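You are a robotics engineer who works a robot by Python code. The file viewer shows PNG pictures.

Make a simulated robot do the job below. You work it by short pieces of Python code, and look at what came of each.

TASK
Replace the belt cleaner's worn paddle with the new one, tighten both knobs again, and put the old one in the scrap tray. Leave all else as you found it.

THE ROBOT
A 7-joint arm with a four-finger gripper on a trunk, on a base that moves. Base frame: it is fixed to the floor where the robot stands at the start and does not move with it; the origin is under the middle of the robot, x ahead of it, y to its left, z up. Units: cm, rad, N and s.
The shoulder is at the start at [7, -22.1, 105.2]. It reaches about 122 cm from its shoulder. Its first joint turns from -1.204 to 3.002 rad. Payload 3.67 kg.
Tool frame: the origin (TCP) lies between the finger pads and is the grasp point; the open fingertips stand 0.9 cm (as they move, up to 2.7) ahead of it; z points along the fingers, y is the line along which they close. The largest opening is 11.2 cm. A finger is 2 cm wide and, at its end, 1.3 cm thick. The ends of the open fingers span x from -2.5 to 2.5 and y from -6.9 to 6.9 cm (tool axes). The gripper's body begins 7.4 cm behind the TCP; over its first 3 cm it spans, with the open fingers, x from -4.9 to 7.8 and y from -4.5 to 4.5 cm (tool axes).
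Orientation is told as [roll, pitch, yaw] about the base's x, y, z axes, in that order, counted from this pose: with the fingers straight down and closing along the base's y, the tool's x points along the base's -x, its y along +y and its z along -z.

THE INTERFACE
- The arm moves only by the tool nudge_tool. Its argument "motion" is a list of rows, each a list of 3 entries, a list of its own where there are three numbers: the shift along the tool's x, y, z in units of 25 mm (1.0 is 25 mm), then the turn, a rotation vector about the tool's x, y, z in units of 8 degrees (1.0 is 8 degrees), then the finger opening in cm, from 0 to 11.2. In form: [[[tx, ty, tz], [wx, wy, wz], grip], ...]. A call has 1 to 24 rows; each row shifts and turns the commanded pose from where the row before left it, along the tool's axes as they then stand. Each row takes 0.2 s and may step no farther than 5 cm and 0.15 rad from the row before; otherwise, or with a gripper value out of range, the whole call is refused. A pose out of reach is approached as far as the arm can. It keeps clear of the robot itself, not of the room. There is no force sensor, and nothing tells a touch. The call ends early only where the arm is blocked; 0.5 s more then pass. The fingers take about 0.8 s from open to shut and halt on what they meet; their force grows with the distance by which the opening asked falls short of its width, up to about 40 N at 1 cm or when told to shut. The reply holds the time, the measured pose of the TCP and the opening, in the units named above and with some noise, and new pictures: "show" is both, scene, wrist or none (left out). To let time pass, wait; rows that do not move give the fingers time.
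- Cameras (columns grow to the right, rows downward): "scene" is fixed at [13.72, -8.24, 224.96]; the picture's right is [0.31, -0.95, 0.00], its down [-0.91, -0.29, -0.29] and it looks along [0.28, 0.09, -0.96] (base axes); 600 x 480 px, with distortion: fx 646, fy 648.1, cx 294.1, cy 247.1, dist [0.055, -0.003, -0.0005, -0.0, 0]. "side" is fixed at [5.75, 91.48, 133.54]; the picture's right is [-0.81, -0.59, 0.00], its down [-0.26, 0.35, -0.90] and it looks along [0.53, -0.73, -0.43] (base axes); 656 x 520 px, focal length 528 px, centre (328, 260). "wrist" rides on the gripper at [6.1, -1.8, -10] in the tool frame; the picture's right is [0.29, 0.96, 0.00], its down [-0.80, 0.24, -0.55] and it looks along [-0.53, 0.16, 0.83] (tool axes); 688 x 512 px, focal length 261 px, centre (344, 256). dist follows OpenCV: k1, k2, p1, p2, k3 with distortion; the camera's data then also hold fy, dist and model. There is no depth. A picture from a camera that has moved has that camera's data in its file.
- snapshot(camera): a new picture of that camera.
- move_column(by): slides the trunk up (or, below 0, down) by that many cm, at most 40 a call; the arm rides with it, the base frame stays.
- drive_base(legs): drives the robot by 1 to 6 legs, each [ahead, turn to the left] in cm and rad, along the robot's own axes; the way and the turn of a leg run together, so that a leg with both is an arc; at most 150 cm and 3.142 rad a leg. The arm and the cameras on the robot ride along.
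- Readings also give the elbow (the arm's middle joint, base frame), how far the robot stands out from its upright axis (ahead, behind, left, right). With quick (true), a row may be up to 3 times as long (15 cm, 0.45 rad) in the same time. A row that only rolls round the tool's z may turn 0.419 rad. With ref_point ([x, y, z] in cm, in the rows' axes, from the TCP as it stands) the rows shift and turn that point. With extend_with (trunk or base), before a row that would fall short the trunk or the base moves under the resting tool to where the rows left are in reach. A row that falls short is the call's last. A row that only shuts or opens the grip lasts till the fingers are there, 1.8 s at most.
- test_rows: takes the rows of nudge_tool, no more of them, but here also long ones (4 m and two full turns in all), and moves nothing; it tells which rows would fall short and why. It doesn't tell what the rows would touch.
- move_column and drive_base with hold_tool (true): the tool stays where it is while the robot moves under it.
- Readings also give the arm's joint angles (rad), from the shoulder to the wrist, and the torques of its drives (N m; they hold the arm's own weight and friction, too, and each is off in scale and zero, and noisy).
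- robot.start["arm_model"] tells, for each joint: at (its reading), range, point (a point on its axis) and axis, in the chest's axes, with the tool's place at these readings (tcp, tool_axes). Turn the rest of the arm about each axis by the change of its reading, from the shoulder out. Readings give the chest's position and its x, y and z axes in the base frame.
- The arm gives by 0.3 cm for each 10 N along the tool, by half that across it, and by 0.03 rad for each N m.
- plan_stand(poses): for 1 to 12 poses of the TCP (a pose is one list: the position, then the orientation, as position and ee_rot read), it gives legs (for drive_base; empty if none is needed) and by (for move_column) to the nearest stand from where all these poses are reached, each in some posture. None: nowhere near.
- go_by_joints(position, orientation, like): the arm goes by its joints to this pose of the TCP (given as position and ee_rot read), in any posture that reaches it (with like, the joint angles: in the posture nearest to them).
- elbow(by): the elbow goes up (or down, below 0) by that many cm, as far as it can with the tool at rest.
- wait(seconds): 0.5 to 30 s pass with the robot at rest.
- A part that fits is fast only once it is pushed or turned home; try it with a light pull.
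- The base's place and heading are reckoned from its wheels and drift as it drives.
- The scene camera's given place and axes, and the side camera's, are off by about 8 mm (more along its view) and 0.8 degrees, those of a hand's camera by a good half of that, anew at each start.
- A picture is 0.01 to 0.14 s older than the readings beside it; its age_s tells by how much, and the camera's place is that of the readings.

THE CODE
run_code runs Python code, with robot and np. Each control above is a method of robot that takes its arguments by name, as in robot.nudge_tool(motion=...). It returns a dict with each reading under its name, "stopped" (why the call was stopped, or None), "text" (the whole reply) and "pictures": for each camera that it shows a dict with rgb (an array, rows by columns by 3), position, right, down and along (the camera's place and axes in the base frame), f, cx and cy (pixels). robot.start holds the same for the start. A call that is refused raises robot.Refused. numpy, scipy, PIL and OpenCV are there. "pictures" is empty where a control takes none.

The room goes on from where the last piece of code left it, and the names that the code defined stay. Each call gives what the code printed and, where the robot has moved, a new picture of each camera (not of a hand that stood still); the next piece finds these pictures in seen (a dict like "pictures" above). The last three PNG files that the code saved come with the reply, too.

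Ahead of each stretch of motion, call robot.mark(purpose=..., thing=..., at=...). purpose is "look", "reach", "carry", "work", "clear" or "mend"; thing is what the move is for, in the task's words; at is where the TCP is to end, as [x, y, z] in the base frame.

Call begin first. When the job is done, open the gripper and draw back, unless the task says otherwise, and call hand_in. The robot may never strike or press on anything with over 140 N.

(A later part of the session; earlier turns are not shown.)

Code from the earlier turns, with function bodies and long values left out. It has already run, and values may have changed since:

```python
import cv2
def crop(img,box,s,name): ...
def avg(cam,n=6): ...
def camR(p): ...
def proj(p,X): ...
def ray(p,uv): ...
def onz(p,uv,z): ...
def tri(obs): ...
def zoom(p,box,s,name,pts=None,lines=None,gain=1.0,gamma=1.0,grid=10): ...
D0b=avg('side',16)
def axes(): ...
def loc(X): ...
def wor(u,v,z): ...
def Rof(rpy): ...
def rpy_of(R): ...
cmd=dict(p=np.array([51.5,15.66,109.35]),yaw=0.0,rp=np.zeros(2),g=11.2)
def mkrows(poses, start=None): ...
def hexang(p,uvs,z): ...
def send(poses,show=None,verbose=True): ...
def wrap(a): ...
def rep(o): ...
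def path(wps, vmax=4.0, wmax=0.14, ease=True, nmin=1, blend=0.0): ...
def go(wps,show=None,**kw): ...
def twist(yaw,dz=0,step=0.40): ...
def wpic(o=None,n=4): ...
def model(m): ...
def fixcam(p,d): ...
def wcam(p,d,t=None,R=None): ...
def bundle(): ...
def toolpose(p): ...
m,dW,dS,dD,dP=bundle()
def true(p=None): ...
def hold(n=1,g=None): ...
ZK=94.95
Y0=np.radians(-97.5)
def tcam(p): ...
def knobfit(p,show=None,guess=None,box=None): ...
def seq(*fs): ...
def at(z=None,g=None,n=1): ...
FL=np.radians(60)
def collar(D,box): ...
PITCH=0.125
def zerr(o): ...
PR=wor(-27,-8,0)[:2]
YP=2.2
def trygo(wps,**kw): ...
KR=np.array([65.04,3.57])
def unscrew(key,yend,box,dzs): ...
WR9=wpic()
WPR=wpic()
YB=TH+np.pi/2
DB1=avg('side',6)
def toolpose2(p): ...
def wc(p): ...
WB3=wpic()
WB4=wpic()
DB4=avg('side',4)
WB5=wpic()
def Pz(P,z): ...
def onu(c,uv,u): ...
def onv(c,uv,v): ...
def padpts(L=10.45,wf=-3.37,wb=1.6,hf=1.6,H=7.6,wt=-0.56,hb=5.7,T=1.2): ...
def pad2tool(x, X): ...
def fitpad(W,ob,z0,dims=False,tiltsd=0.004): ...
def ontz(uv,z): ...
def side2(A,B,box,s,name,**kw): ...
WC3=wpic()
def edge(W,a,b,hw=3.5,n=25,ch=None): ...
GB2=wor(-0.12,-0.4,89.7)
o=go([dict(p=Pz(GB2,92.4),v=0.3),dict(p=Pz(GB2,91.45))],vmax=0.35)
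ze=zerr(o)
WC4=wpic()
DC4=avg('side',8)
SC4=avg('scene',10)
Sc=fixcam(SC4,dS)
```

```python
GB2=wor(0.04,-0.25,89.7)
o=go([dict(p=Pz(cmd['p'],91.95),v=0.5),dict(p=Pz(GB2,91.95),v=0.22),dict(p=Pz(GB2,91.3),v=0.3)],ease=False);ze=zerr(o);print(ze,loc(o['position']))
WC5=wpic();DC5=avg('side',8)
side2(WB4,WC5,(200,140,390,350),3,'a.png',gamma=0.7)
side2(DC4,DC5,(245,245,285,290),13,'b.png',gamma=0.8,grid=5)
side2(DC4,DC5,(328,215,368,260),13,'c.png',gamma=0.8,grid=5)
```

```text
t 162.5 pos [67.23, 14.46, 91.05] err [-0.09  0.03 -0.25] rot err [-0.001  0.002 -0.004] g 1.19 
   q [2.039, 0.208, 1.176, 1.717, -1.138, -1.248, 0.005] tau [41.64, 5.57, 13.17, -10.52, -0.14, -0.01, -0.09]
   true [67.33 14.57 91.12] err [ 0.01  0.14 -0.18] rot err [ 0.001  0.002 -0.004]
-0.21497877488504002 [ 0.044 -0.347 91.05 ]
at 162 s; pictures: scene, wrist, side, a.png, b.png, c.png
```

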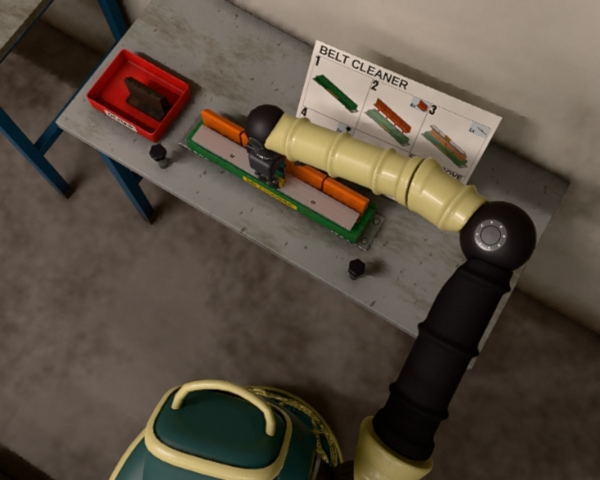

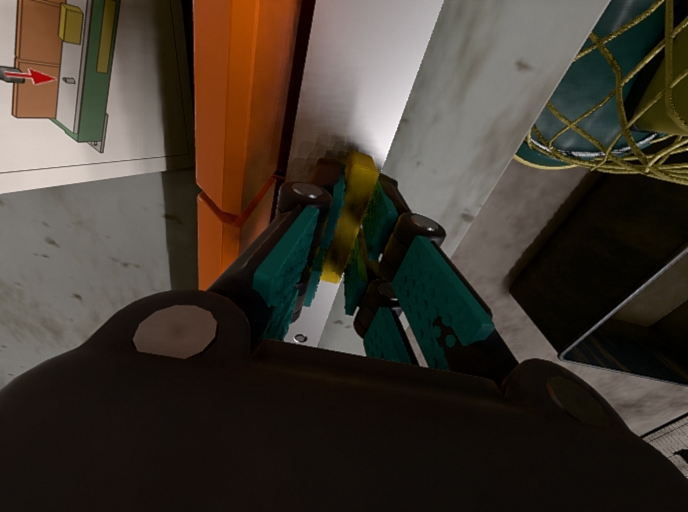

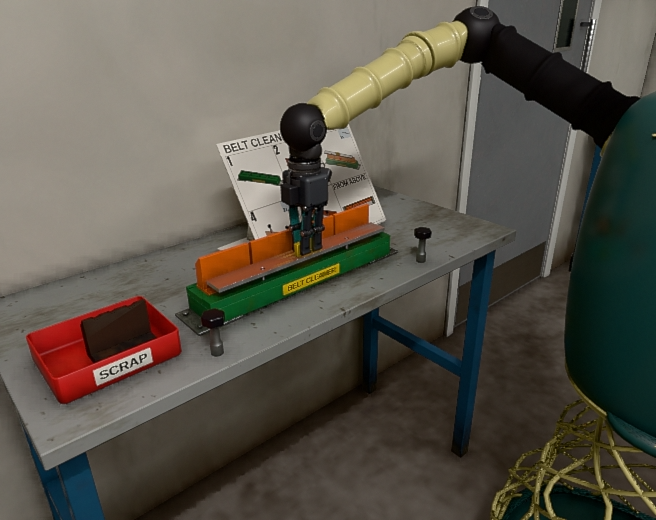

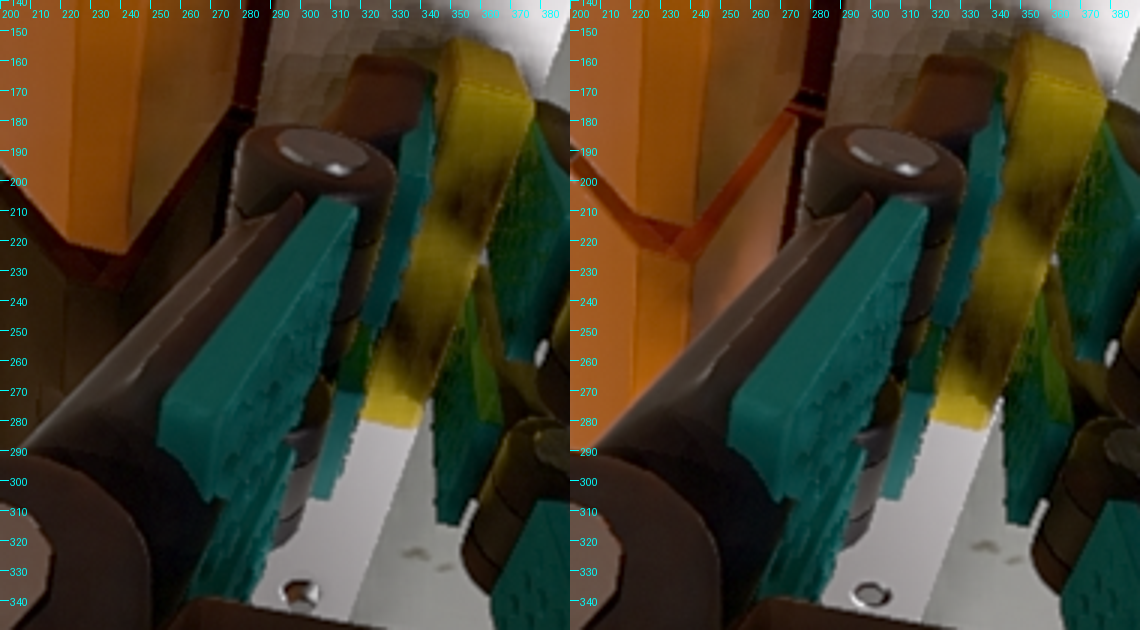

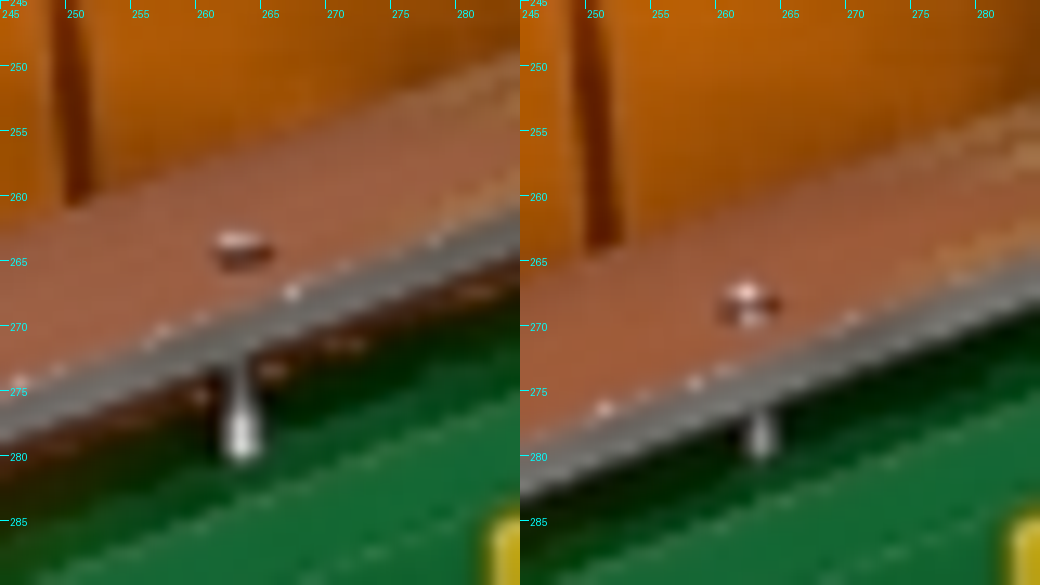

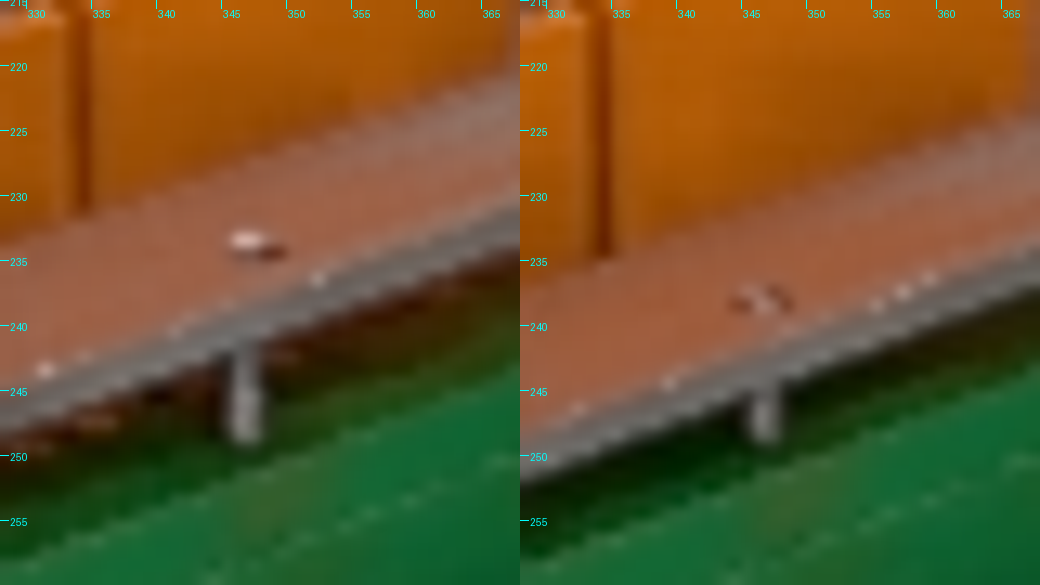

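```python
o=go([dict(p=Pz(GB2,89.45))],vmax=0.6);ze=zerr(o);print(ze,loc(o['position']))
DC6=avg('side',8)
side2(DB1,DC6,(190,235,290,315),5.5,'b.png',gamma=0.8)
side2(DB1,DC6,(320,200,400,270),7,'c.png',gamma=0.8)
```

```text
t 163.7 pos [67.33, 14.45, 89.56] err [0.01 0.02 0.11] rot err [-0.006 -0.002 -0.002] g 1.19 
   q [2.018, 0.206, 1.169, 1.721, -1.166, -1.234, 0.017] tau [37.85, 6.34, 12.49, -7.97, -0.07, 0.46, 0.02]
   true [67.48 14.65 89.55] err [0.15 0.22 0.1 ] rot err [-0.005  0.002 -0.003]
0.10481856416453184 [ 0.057 -0.248 89.56 ]
at 164 s; pictures: scene, wrist, side, b.png, c.png
```

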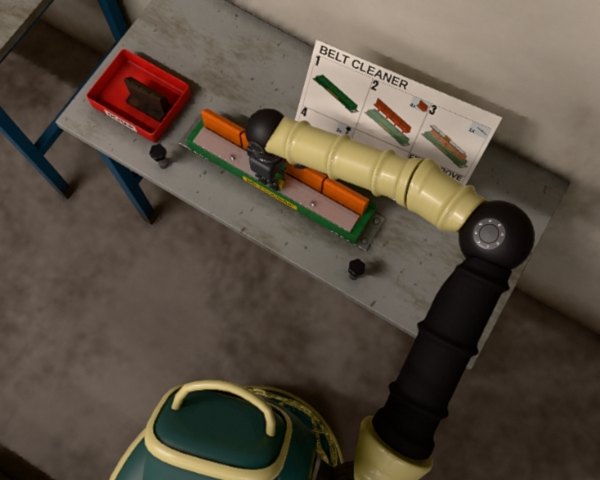

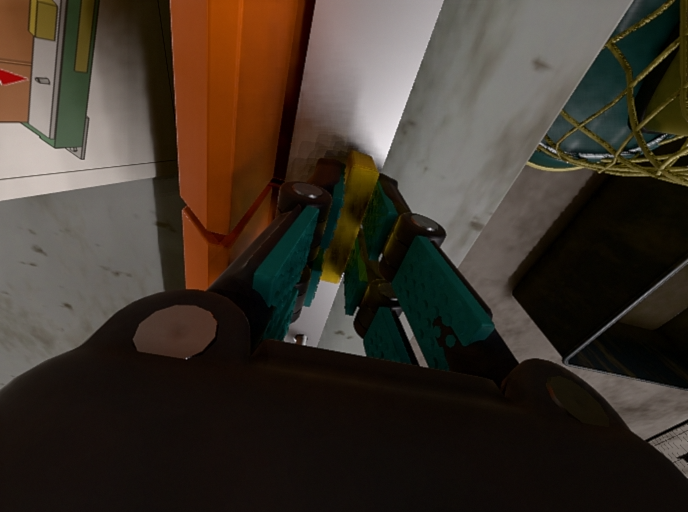

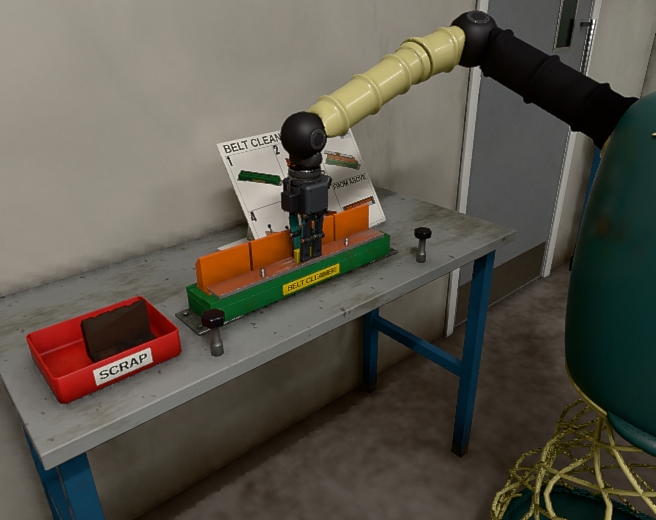

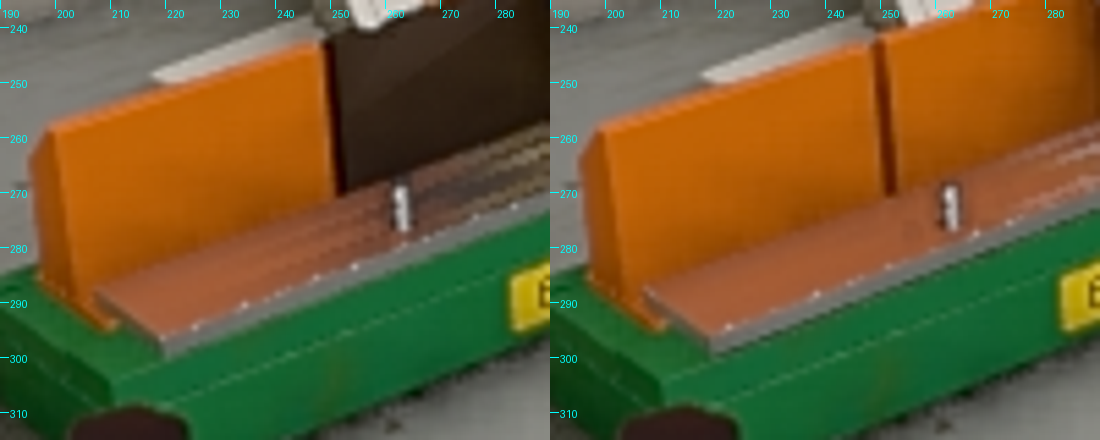

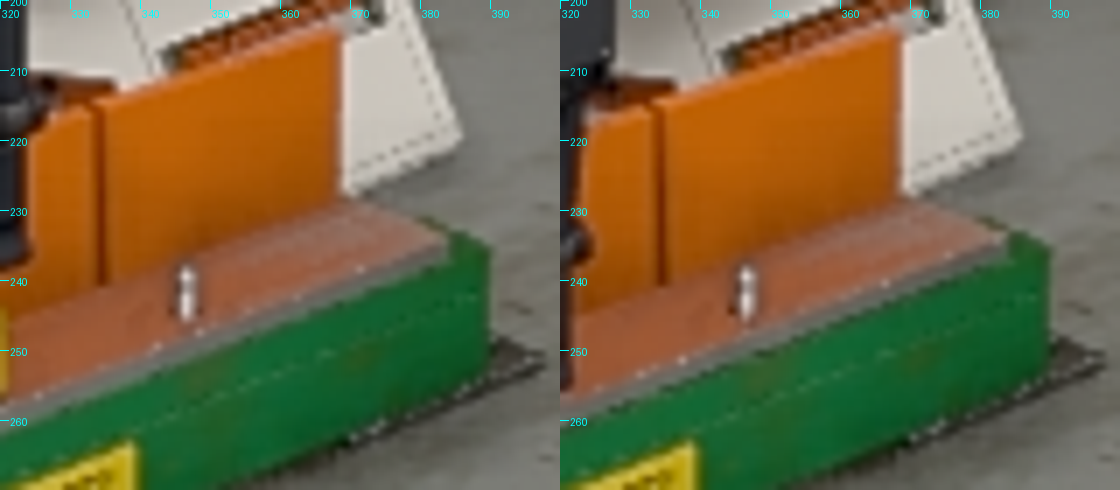

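```python
robot.mark(purpose='clear',thing='clamp bar',at=list(Pz(GB2,94)))
o=send(seq(lambda:at(z=89.6,g=1.3),lambda:at(g=2.4)),verbose=False)
robot.mark(purpose='reach',thing='right knob',at=[*PR,88.5])
o=go([dict(p=Pz(GB2,94.2),v=2),dict(p=wor(-7,-3.5,96),yaw=1.55,g=3.5),dict(p=wor(-24,-7.6,95.5),yaw=2.12,g=5.4),dict(p=[*PR,92.5],yaw=YP,g=5.6,v=2.2)],vmax=3.5,blend=0.5);t,e=true()
WK1=wpic()
side2(WPR,WK1,(290,135,400,245),5,'a.png',gamma=0.55)
```

```text
t 167.8 pos [53.57, -10.15, 92.39] err [-0.08 -0.   -0.11] rot err [-0.004  0.001 -0.001] g 5.62 
   q [2.098, 0.77, 1.206, 2.271, -1.272, -1.351, -0.799] tau [28.53, -8.36, 10.66, -6.72, -0.01, 0.21, 0.12]
   true [53.81 -9.98 92.31] err [ 0.17  0.16 -0.19] rot err [-0.002  0.001 -0.003]
at 168 s; pictures: scene, wrist, side, a.png
```

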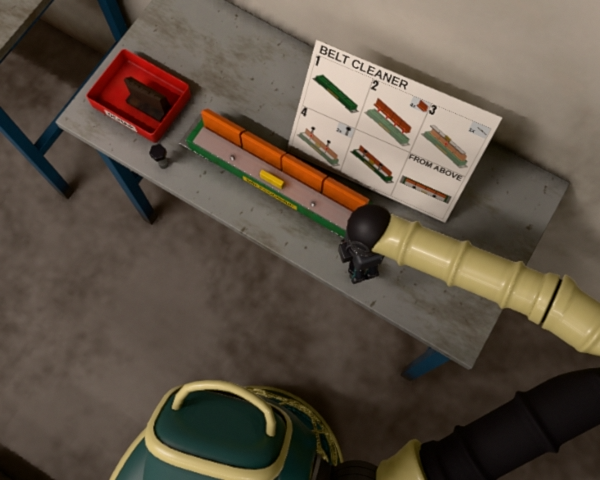

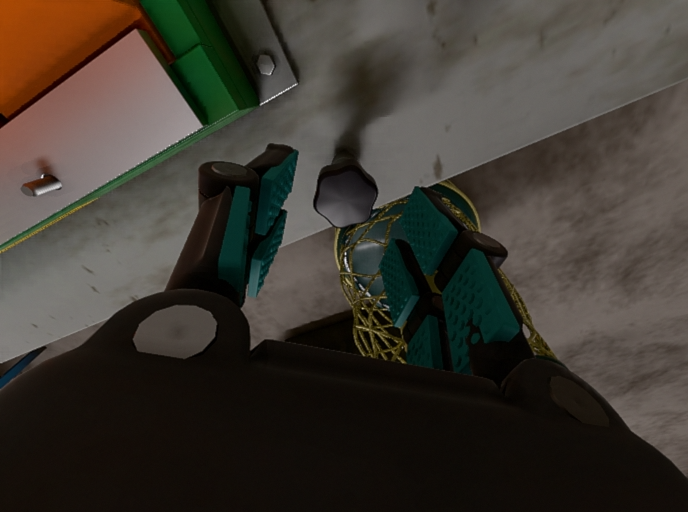

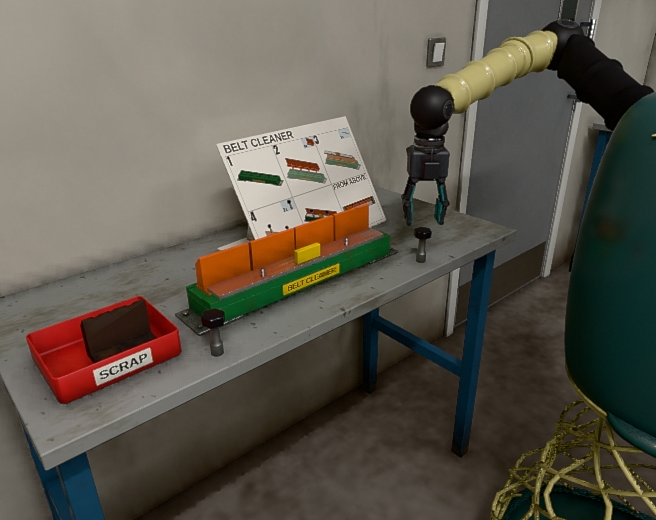

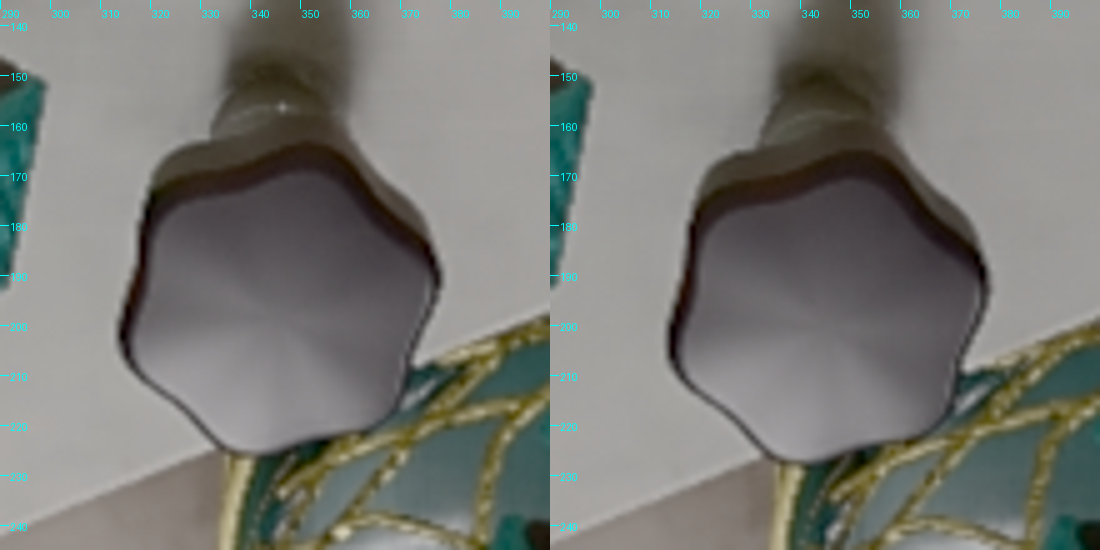

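```python
YS=Y0+5.6
o=send(seq(lambda:path([dict(p=[*PR,88.62],g=4.7)],vmax=1.6),lambda:at(g=3.9),lambda:at(g=0)));true()
WK2=wpic()
assert 3.6<o['grip_width']<3.95
robot.mark(purpose='carry',thing='right knob',at=[*KR,95.6])
o=go([dict(p=[*PR,92],v=2),dict(p=wor(-21.5,-6.5,97.8),yaw=3.0),dict(p=[*KR,98.6],yaw=YS),dict(p=[*KR,97.2],v=1.0)],vmax=3.5,wmax=0.14,blend=0.4);t,e=true()
WK3=wpic();DK3=avg('side',8)
side2(WR9,WK3,(290,135,470,300),3.2,'a.png',gamma=0.55)
zoom(DK3,(330,205,365,255),18,'b.png',gamma=0.8,grid=5,lines=[proj(fixcam(DK3,dD),[wor(-11,0,86.4),wor(-11,0,94)])])
```

```text
t 169.8 pos [53.51, -10.02, 88.55] err [-0.14  0.13 -0.07] rot err [-0.004  0.001  0.   ] g 3.89 
   q [2.04, 0.764, 1.182, 2.283, -1.347, -1.316, -0.773] tau [29.7, -5.94, 11.95, -5.71, -0.18, 0.22, 0.05]
   true [53.68 -9.93 88.43] err [ 0.04  0.22 -0.19] rot err [-0.001 -0.    -0.003]
t 173.5 pos [65.12, 3.64, 97.24] err [0.08 0.07 0.04] rot err [-0.002 -0.002 -0.003] g 3.89 
   q [1.923, 0.473, 1.435, 1.874, -1.262, -1.508, -2.527] tau [38.77, 0.47, 12.69, -5.92, 0.03, 0.27, 0.04]
   true [65.2   3.7  97.07] err [ 0.16  0.13 -0.13] rot err [-0.003 -0.001 -0.002]
at 174 s; pictures: scene, wrist, side, a.png, b.png
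```

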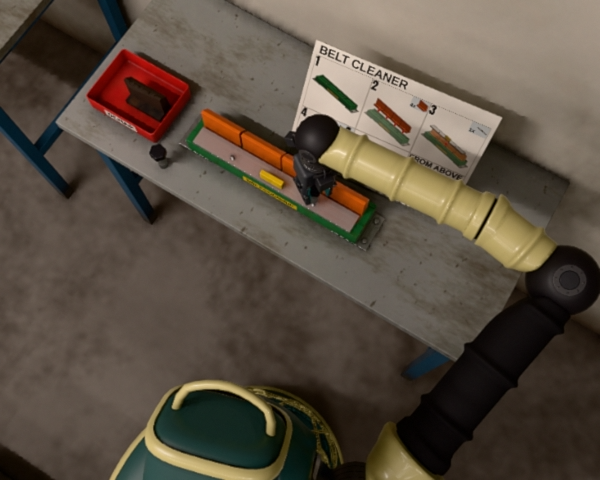

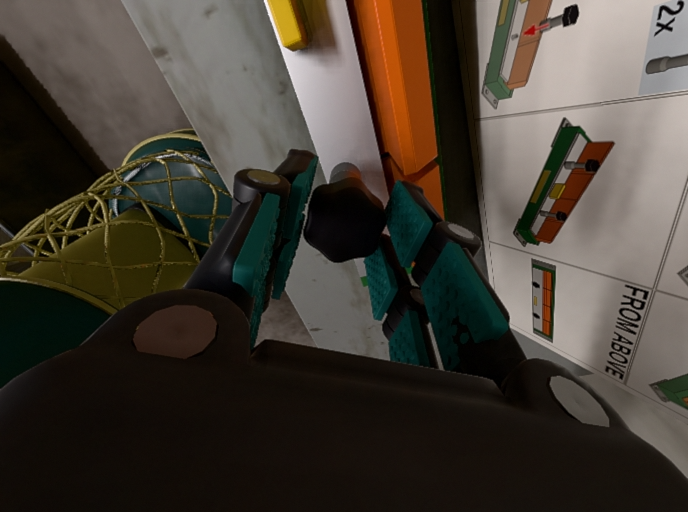

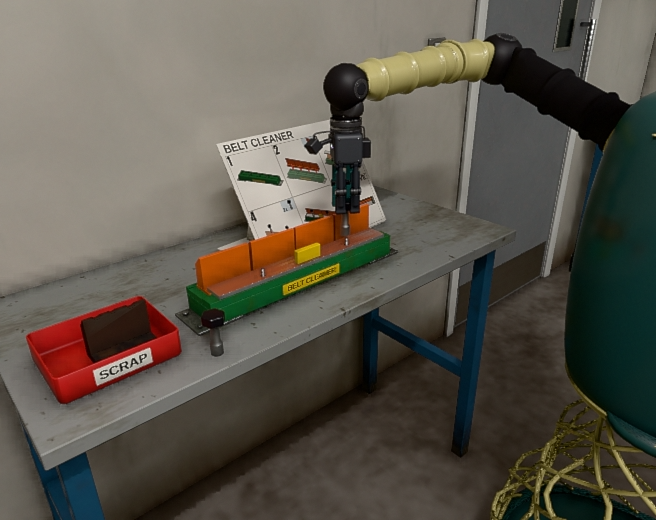

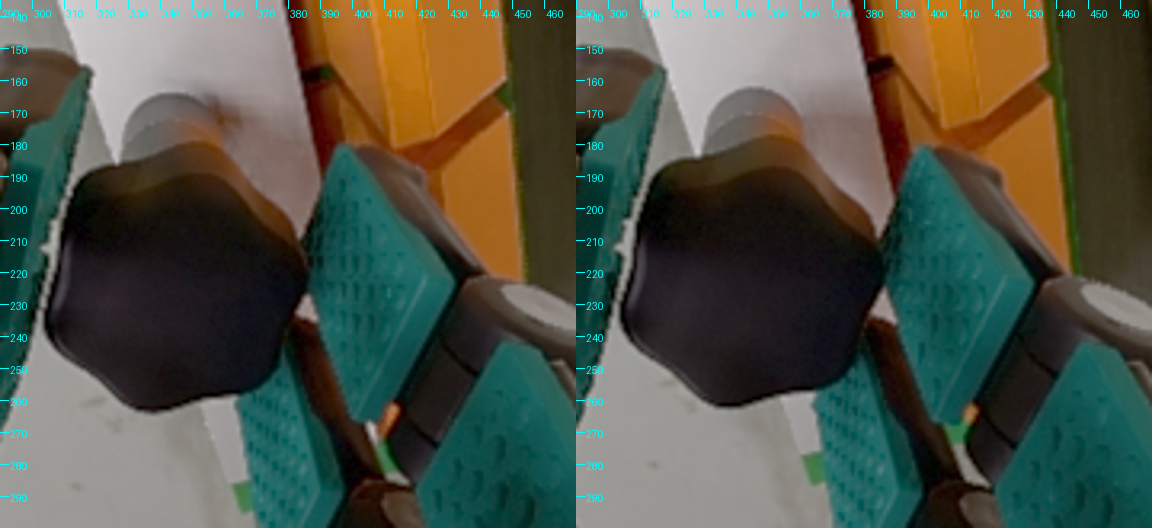

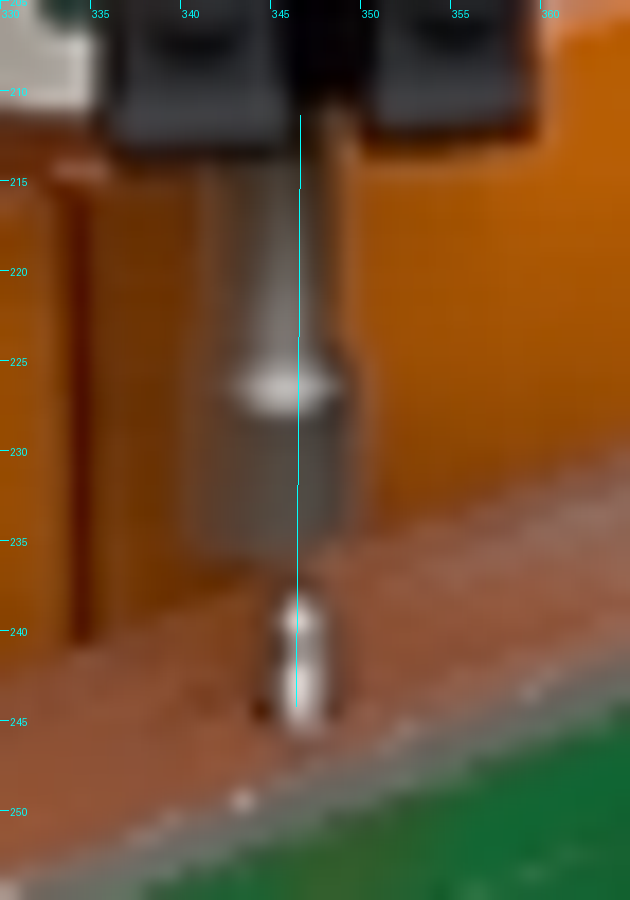

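```python
a=ontz((412.5,180.7),95.64-91.75);b=ontz((405.7,175),97.15-91.75)
ca=ontz((343.6,163.7),8.45);cb=ontz((345.4,162),8.5)
d=(b-cb)-(a-ca);d[2]=0;print('tool',d,'world',Rof([0,0,YS])@d)
KR2=KR+[-0.24,-0.02]
o=go([dict(p=[*KR2,96.95],v=0.3),dict(p=[*KR2,96.1])],vmax=0.35);ze=zerr(o);print(ze)
WK4=wpic();DK4=avg('side',8)
side2(WR9,WK4,(290,135,470,300),3.2,'a.png',gamma=0.55)
zoom(DK4,(330,205,365,255),18,'b.png',gamma=0.8,grid=5,lines=[proj(fixcam(DK3,dD),[wor(-11,0,86.4),wor(-11,0,94)])])
```

```text
tool [-0.275 -0.082  0.   ] world [-0.256 -0.129  0.   ]
t 174.9 pos [64.85, 3.56, 96.08] err [ 0.05  0.01 -0.02] rot err [-0.002 -0.002 -0.005] g 3.89 
   q [1.908, 0.476, 1.433, 1.888, -1.278, -1.499, -2.515] tau [38.36, -0.16, 12.49, -6.38, -0.26, 0.38, 0.13]
   true [64.84  3.65 95.85] err [ 0.04  0.1  -0.25] rot err [-0.003 -0.002 -0.005]
-0.1374259944961409
at 175 s; pictures: scene, wrist, side, a.png, b.png
```

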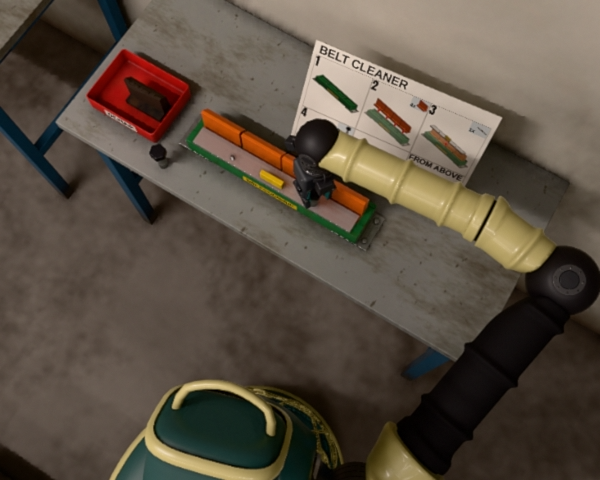

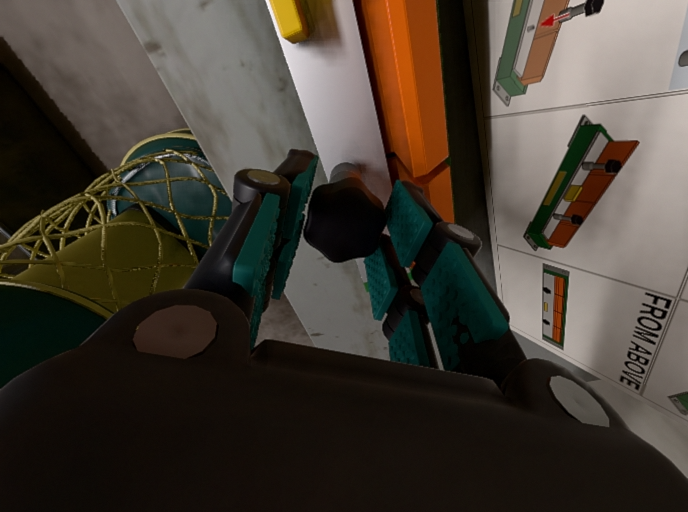

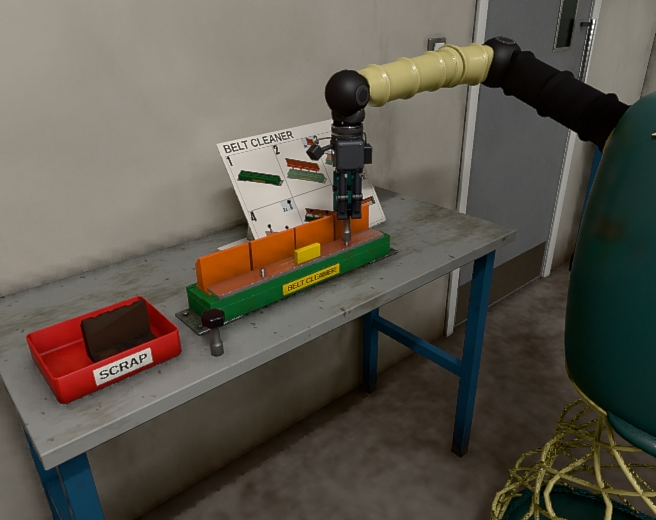

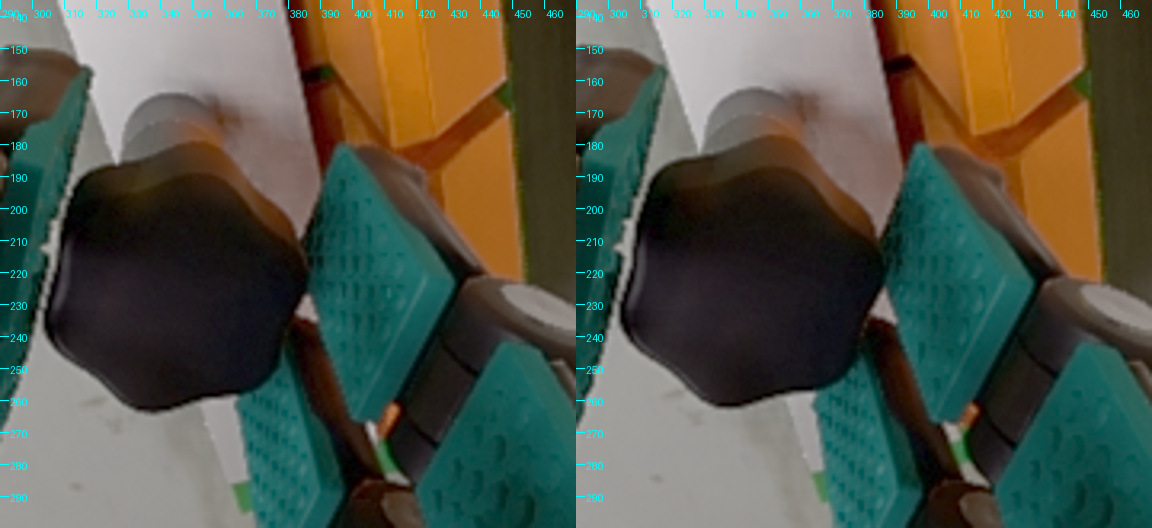

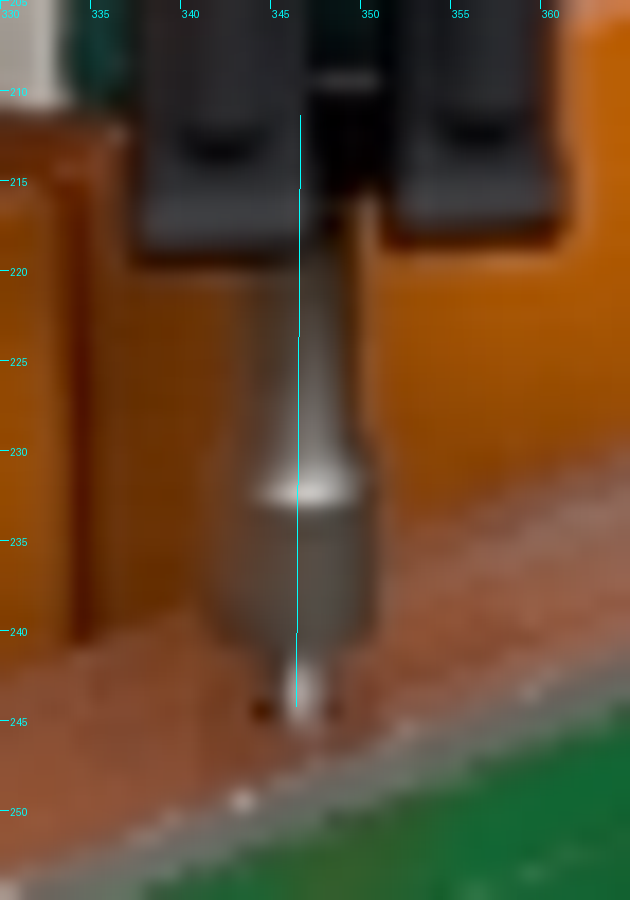

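```python
robot.mark(purpose='work',thing='right knob',at=[*KR,94.9])
BRX=(343,228,351,241)
o=go([dict(p=[*KR2,95.1])],vmax=0.4);ze=zerr(o);print(ze,collar(avg('side',6),BRX))
def twist2(yaw,dp):
    ps=twist(yaw);y0=cmd['yaw'];return [(cmd['p']+np.array(dp)*(y-y0)/(yaw-y0),y,rp,g) for p,y,rp,g in ps]
if ze>0.0:
    YE=Y0-0.1
    o=send(twist2(YE,[0.16,0.02,-0.1]));ze=zerr(o);back={'R':YS-YE};print(ze,collar(avg('side',6),BRX),collar(D0b,BRX))
    WK5=wpic();DK5=avg('side',8)
    zoom(WK5,(250,135,470,345),4,'a.png',gamma=0.55,grid=10)
    zoom(DK5,(330,205,365,255),18,'b.png',gamma=0.8,grid=5,lines=[proj(fixcam(DK3,dD),[wor(-11,0,86.4),wor(-11,0,94)])])
```

```text
t 175.8 pos [65.0, 3.49, 95.48] err [ 0.2  -0.06  0.38] rot err [-0.002 -0.002 -0.005] g 3.89 
   q [1.902, 0.476, 1.424, 1.89, -1.285, -1.492, -2.513] tau [34.58, -4.22, 12.39, -4.15, 0.47, 1.81, -0.05]
   true [64.93  3.55 95.19] err [0.13 0.   0.09] rot err [-0.002 -0.001 -0.005]
0.23509439619185457 234.6016300947859
t 179.4 pos [64.97, 3.44, 95.14] err [ 0.01 -0.13  0.14] rot err [-0.001  0.004 -0.002] g 3.89 
   q [2.522, 0.117, 0.649, 1.892, -0.586, -0.871, 2.712] tau [27.44, 5.31, 6.47, -12.25, 0.41, 1.21, 0.04]
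   true [64.95  3.69 95.15] err [-0.01  0.12  0.15] rot err [ 0.     0.007 -0.003]
0.1425985355763828 235.1858338494148 236.77164004829444
at 179 s; pictures: scene, wrist, side, a.png, b.png
```

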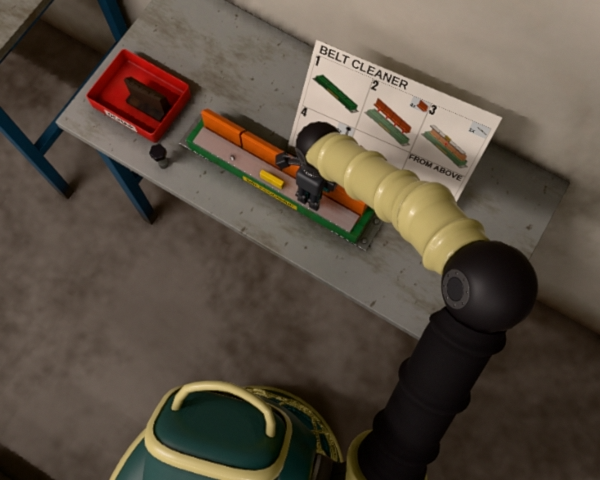

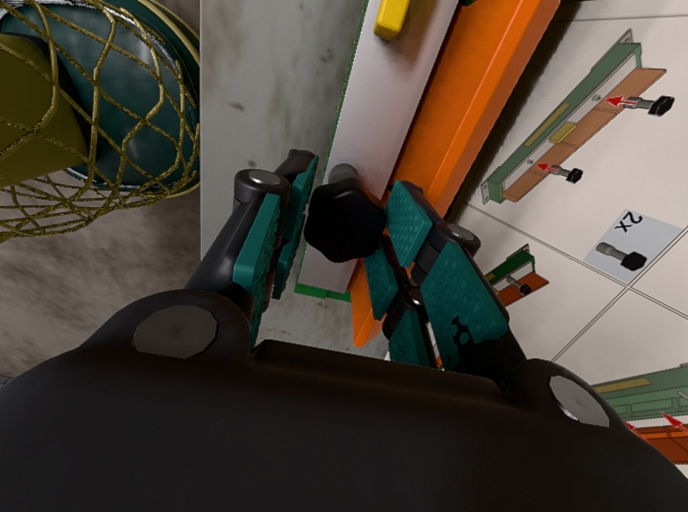

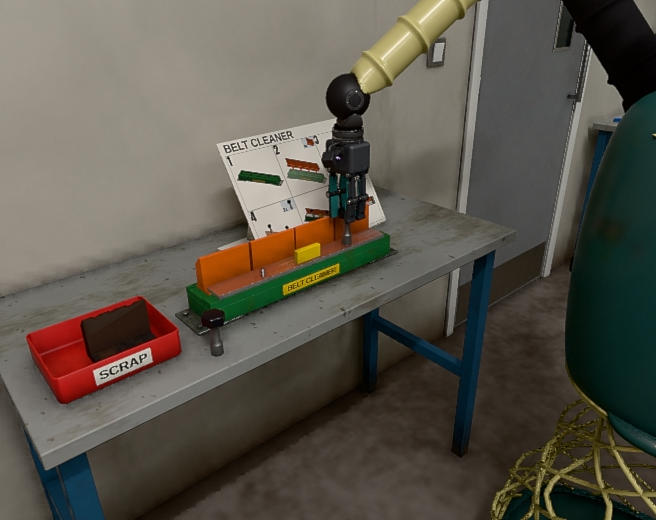

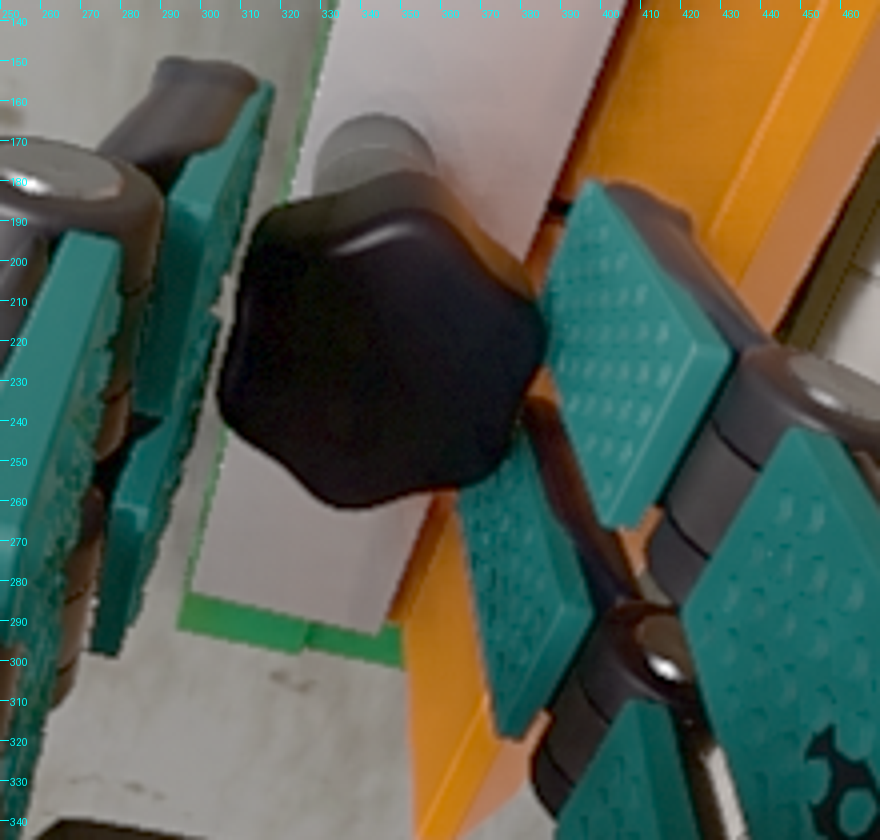

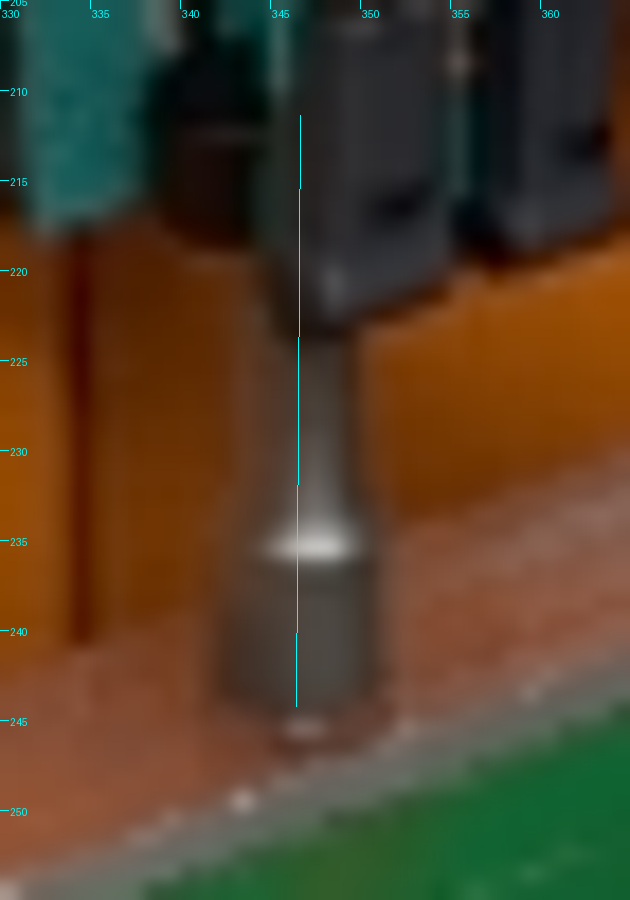

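```python
def yerr(o):
    t,e=true();return (wrap(o['ee_rot'][2]-cmd['yaw'])+wrap(e[2]-cmd['yaw']))/2
def regrip(K,key,back_by=5*FL):
    zg=ZK+max(0,4-back[key]/2/np.pi)*PITCH
    return send(seq(lambda:[(Pz(K,zg),cmd['yaw'],cmd['rp'],5.0)],lambda:at(g=5.0),lambda:twist(cmd['yaw']+back_by),lambda:at(g=0)),verbose=False)
def screw(K,key,box,n):
    for i in range(n):
        o=regrip(K,key);g0=o['grip_width']
        if o['stopped'] or not 3.6<g0<4.0: print('grip',g0);break
        ya=cmd['yaw'];o=send(twist(YE,dz=-0.12));ye=yerr(o);back[key]+=ya-cmd['yaw']
        print('turns',back[key]/2/np.pi,'grip',g0,o['grip_width'],'yaw err',round(ye,4),'collar',collar(avg('side',6),box))
        if o['stopped'] or ye>0.012 or abs(o['grip_width']-g0)>0.1: break
KR3=np.array([65.02,3.55])
screw(KR3,'R',BRX,3)
WK5=wpic();DK5=avg('side',8)
zoom(WK5,(250,135,470,345),4,'a.png',gamma=0.55,grid=10)
side2(D0b,DK5,(330,205,365,255),15,'b.png',gamma=0.8,grid=5)
```

```text
t 187.6 pos [65.0, 3.53, 94.97] err [-0.02 -0.02 -0.25] rot err [-0.001  0.009 -0.002] g 3.81 
   q [2.519, 0.119, 0.651, 1.894, -0.59, -0.866, 2.716] tau [32.73, 9.35, 4.37, -17.2, -0.52, -0.19, -0.06]
   true [65.05  3.64 94.87] err [ 0.03  0.09 -0.35] rot err [-0.     0.01  -0.002]
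turns 1.7405165089571368 grip 3.81 3.81 yaw err -0.002 collar 235.608810511671
t 195.8 pos [65.07, 3.54, 95.08] err [ 0.05 -0.01 -0.03] rot err [-0.002  0.007 -0.006] g 3.84 
   q [2.519, 0.117, 0.649, 1.892, -0.586, -0.869, 2.714] tau [29.53, 6.96, 4.41, -16.38, -0.48, 0.67, -0.05]
   true [65.01  3.7  95.11] err [-0.01  0.15 -0.  ] rot err [-0.003  0.007 -0.005]
turns 2.57384984229047 grip 3.84 3.84 yaw err -0.0057 collar 236.19248343941524
t 204.2 pos [64.93, 3.57, 94.83] err [-0.09  0.02 -0.18] rot err [ 0.     0.007 -0.004] g 3.84 
   q [2.525, 0.103, 0.637, 1.892, -0.565, -0.859, 2.697] tau [30.74, 7.75, 4.67, -15.08, 0.01, -0.09, 0.02]
   true [65.1   3.71 94.91] err [ 0.08  0.16 -0.1 ] rot err [-0.     0.007 -0.002]
turns 3.4071831756238034 grip 3.84 3.84 yaw err -0.0031 collar 236.40860158086545
at 204 s; pictures: scene, wrist, side, a.png, b.png
```

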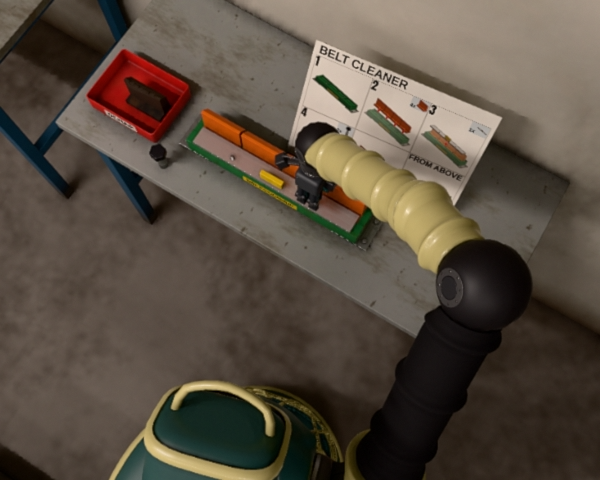

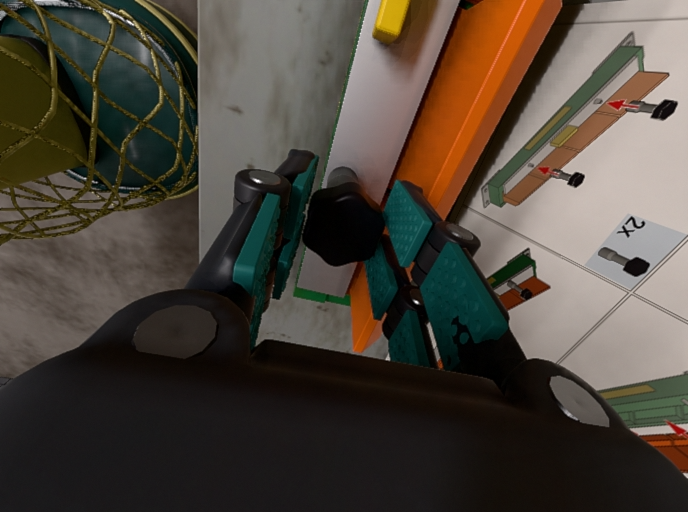

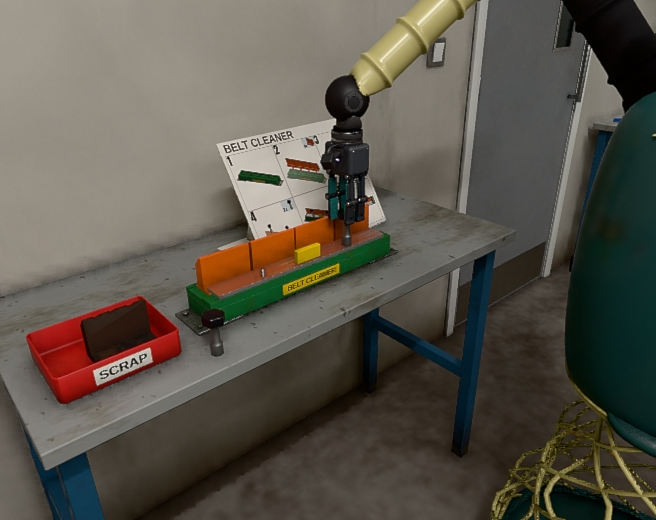

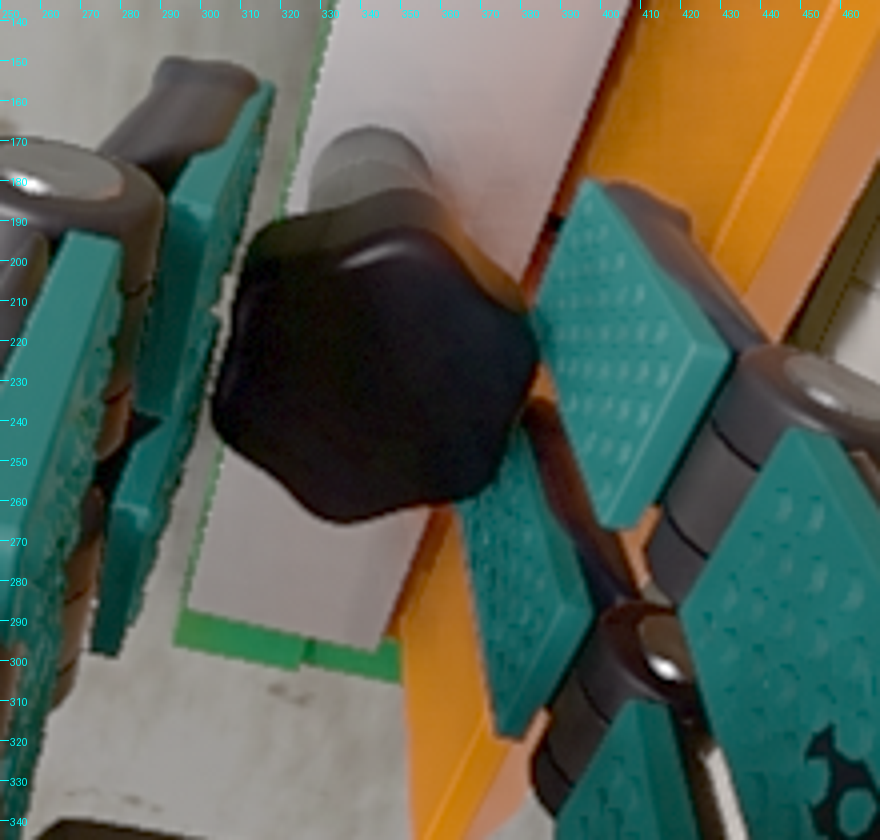

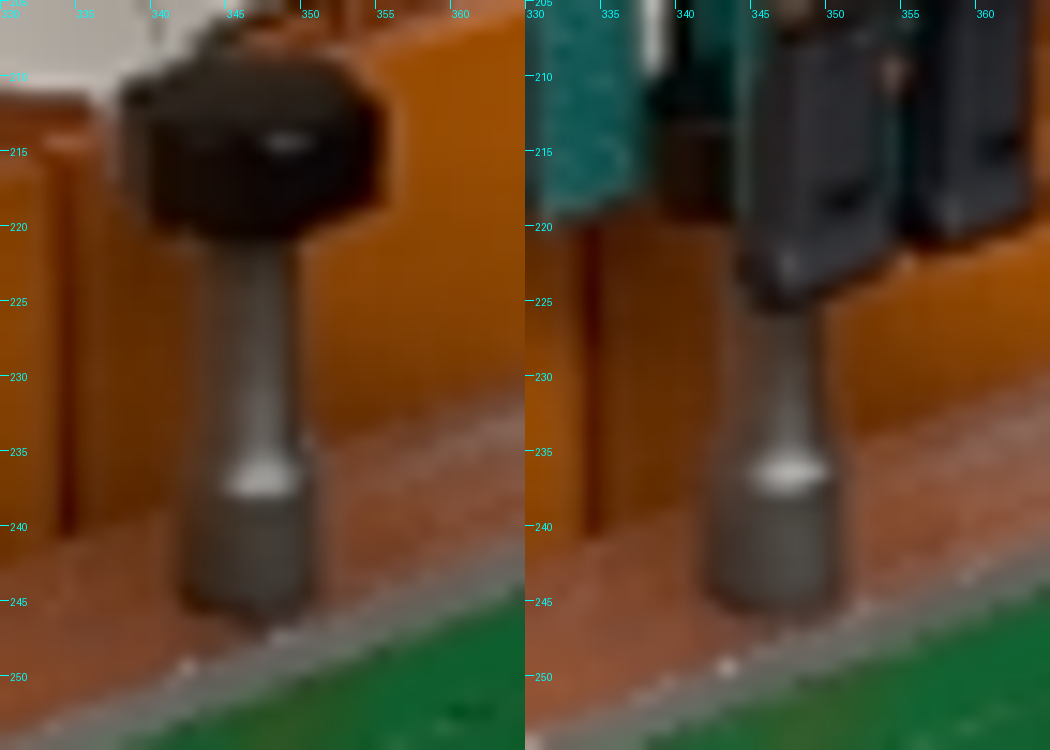

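```python
o=regrip(KR3,'R');g0=o['grip_width'];print(g0);ya=cmd['yaw'];b0=back['R']
def step(d,key):
    o=send(twist(cmd['yaw']-d,step=0.3),verbose=False);t,R=toolpose(robot.snapshot(camera='wrist')['pictures']['wrist'])
    ye=(wrap(o['ee_rot'][2]-cmd['yaw'])+wrap(rpy_of(R)[2]-cmd['yaw']))/2;back[key]+=d
    print('turns %.3f yaw %.3f yawerr %.4f tau7 %.2f g %.2f z %.2f'%(back[key]/2/np.pi,cmd['yaw'],ye,o['joint torques'][6],o['grip_width'],o['position'][2]-cmd['p'][2]),o['stopped']);return o,ye
for d in [1.2,0.6,0.6]+[0.3]*9:
    o,ye=step(d,'R')
    if o['stopped'] or ye>0.006 or o['joint torques'][6]>0.35 or abs(o['grip_width']-g0)>0.05: break
WK6=wpic();DK6=avg('side',8);print(collar(DK6,BRX))
side2(WK5,WK6,(290,135,420,300),4,'a.png',gamma=0.55)
side2(D0b,DK6,(330,205,365,255),15,'b.png',gamma=0.8,grid=5)
```

```text
3.82
turns 3.598 yaw 2.234 yawerr -0.0005 tau7 0.17 g 3.82 z -0.13 None
turns 3.694 yaw 1.634 yawerr -0.0002 tau7 0.14 g 3.82 z -0.14 None
turns 3.789 yaw 1.034 yawerr -0.0029 tau7 0.04 g 3.82 z -0.15 None
turns 3.837 yaw 0.734 yawerr -0.0048 tau7 -0.13 g 3.82 z -0.16 None
turns 3.885 yaw 0.434 yawerr -0.0022 tau7 -0.12 g 3.82 z -0.16 None
turns 3.932 yaw 0.134 yawerr -0.0010 tau7 0.12 g 3.82 z -0.27 None
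turns 3.980 yaw -0.166 yawerr -0.0007 tau7 0.08 g 3.82 z -0.27 None
turns 4.028 yaw -0.466 yawerr 0.0032 tau7 0.10 g 3.82 z -0.28 None
turns 4.076 yaw -0.766 yawerr 0.0033 tau7 0.33 g 3.82 z -0.28 None
turns 4.123 yaw -1.066 yawerr 0.0038 tau7 0.22 g 3.82 z -0.28 None
turns 4.171 yaw -1.366 yawerr 0.0058 tau7 0.29 g 3.82 z -0.29 None
turns 4.219 yaw -1.666 yawerr 0.0104 tau7 0.25 g 3.82 z -0.29 None
236.9315596962691
at 220 s; pictures: scene, wrist, side, a.png, b.png
```

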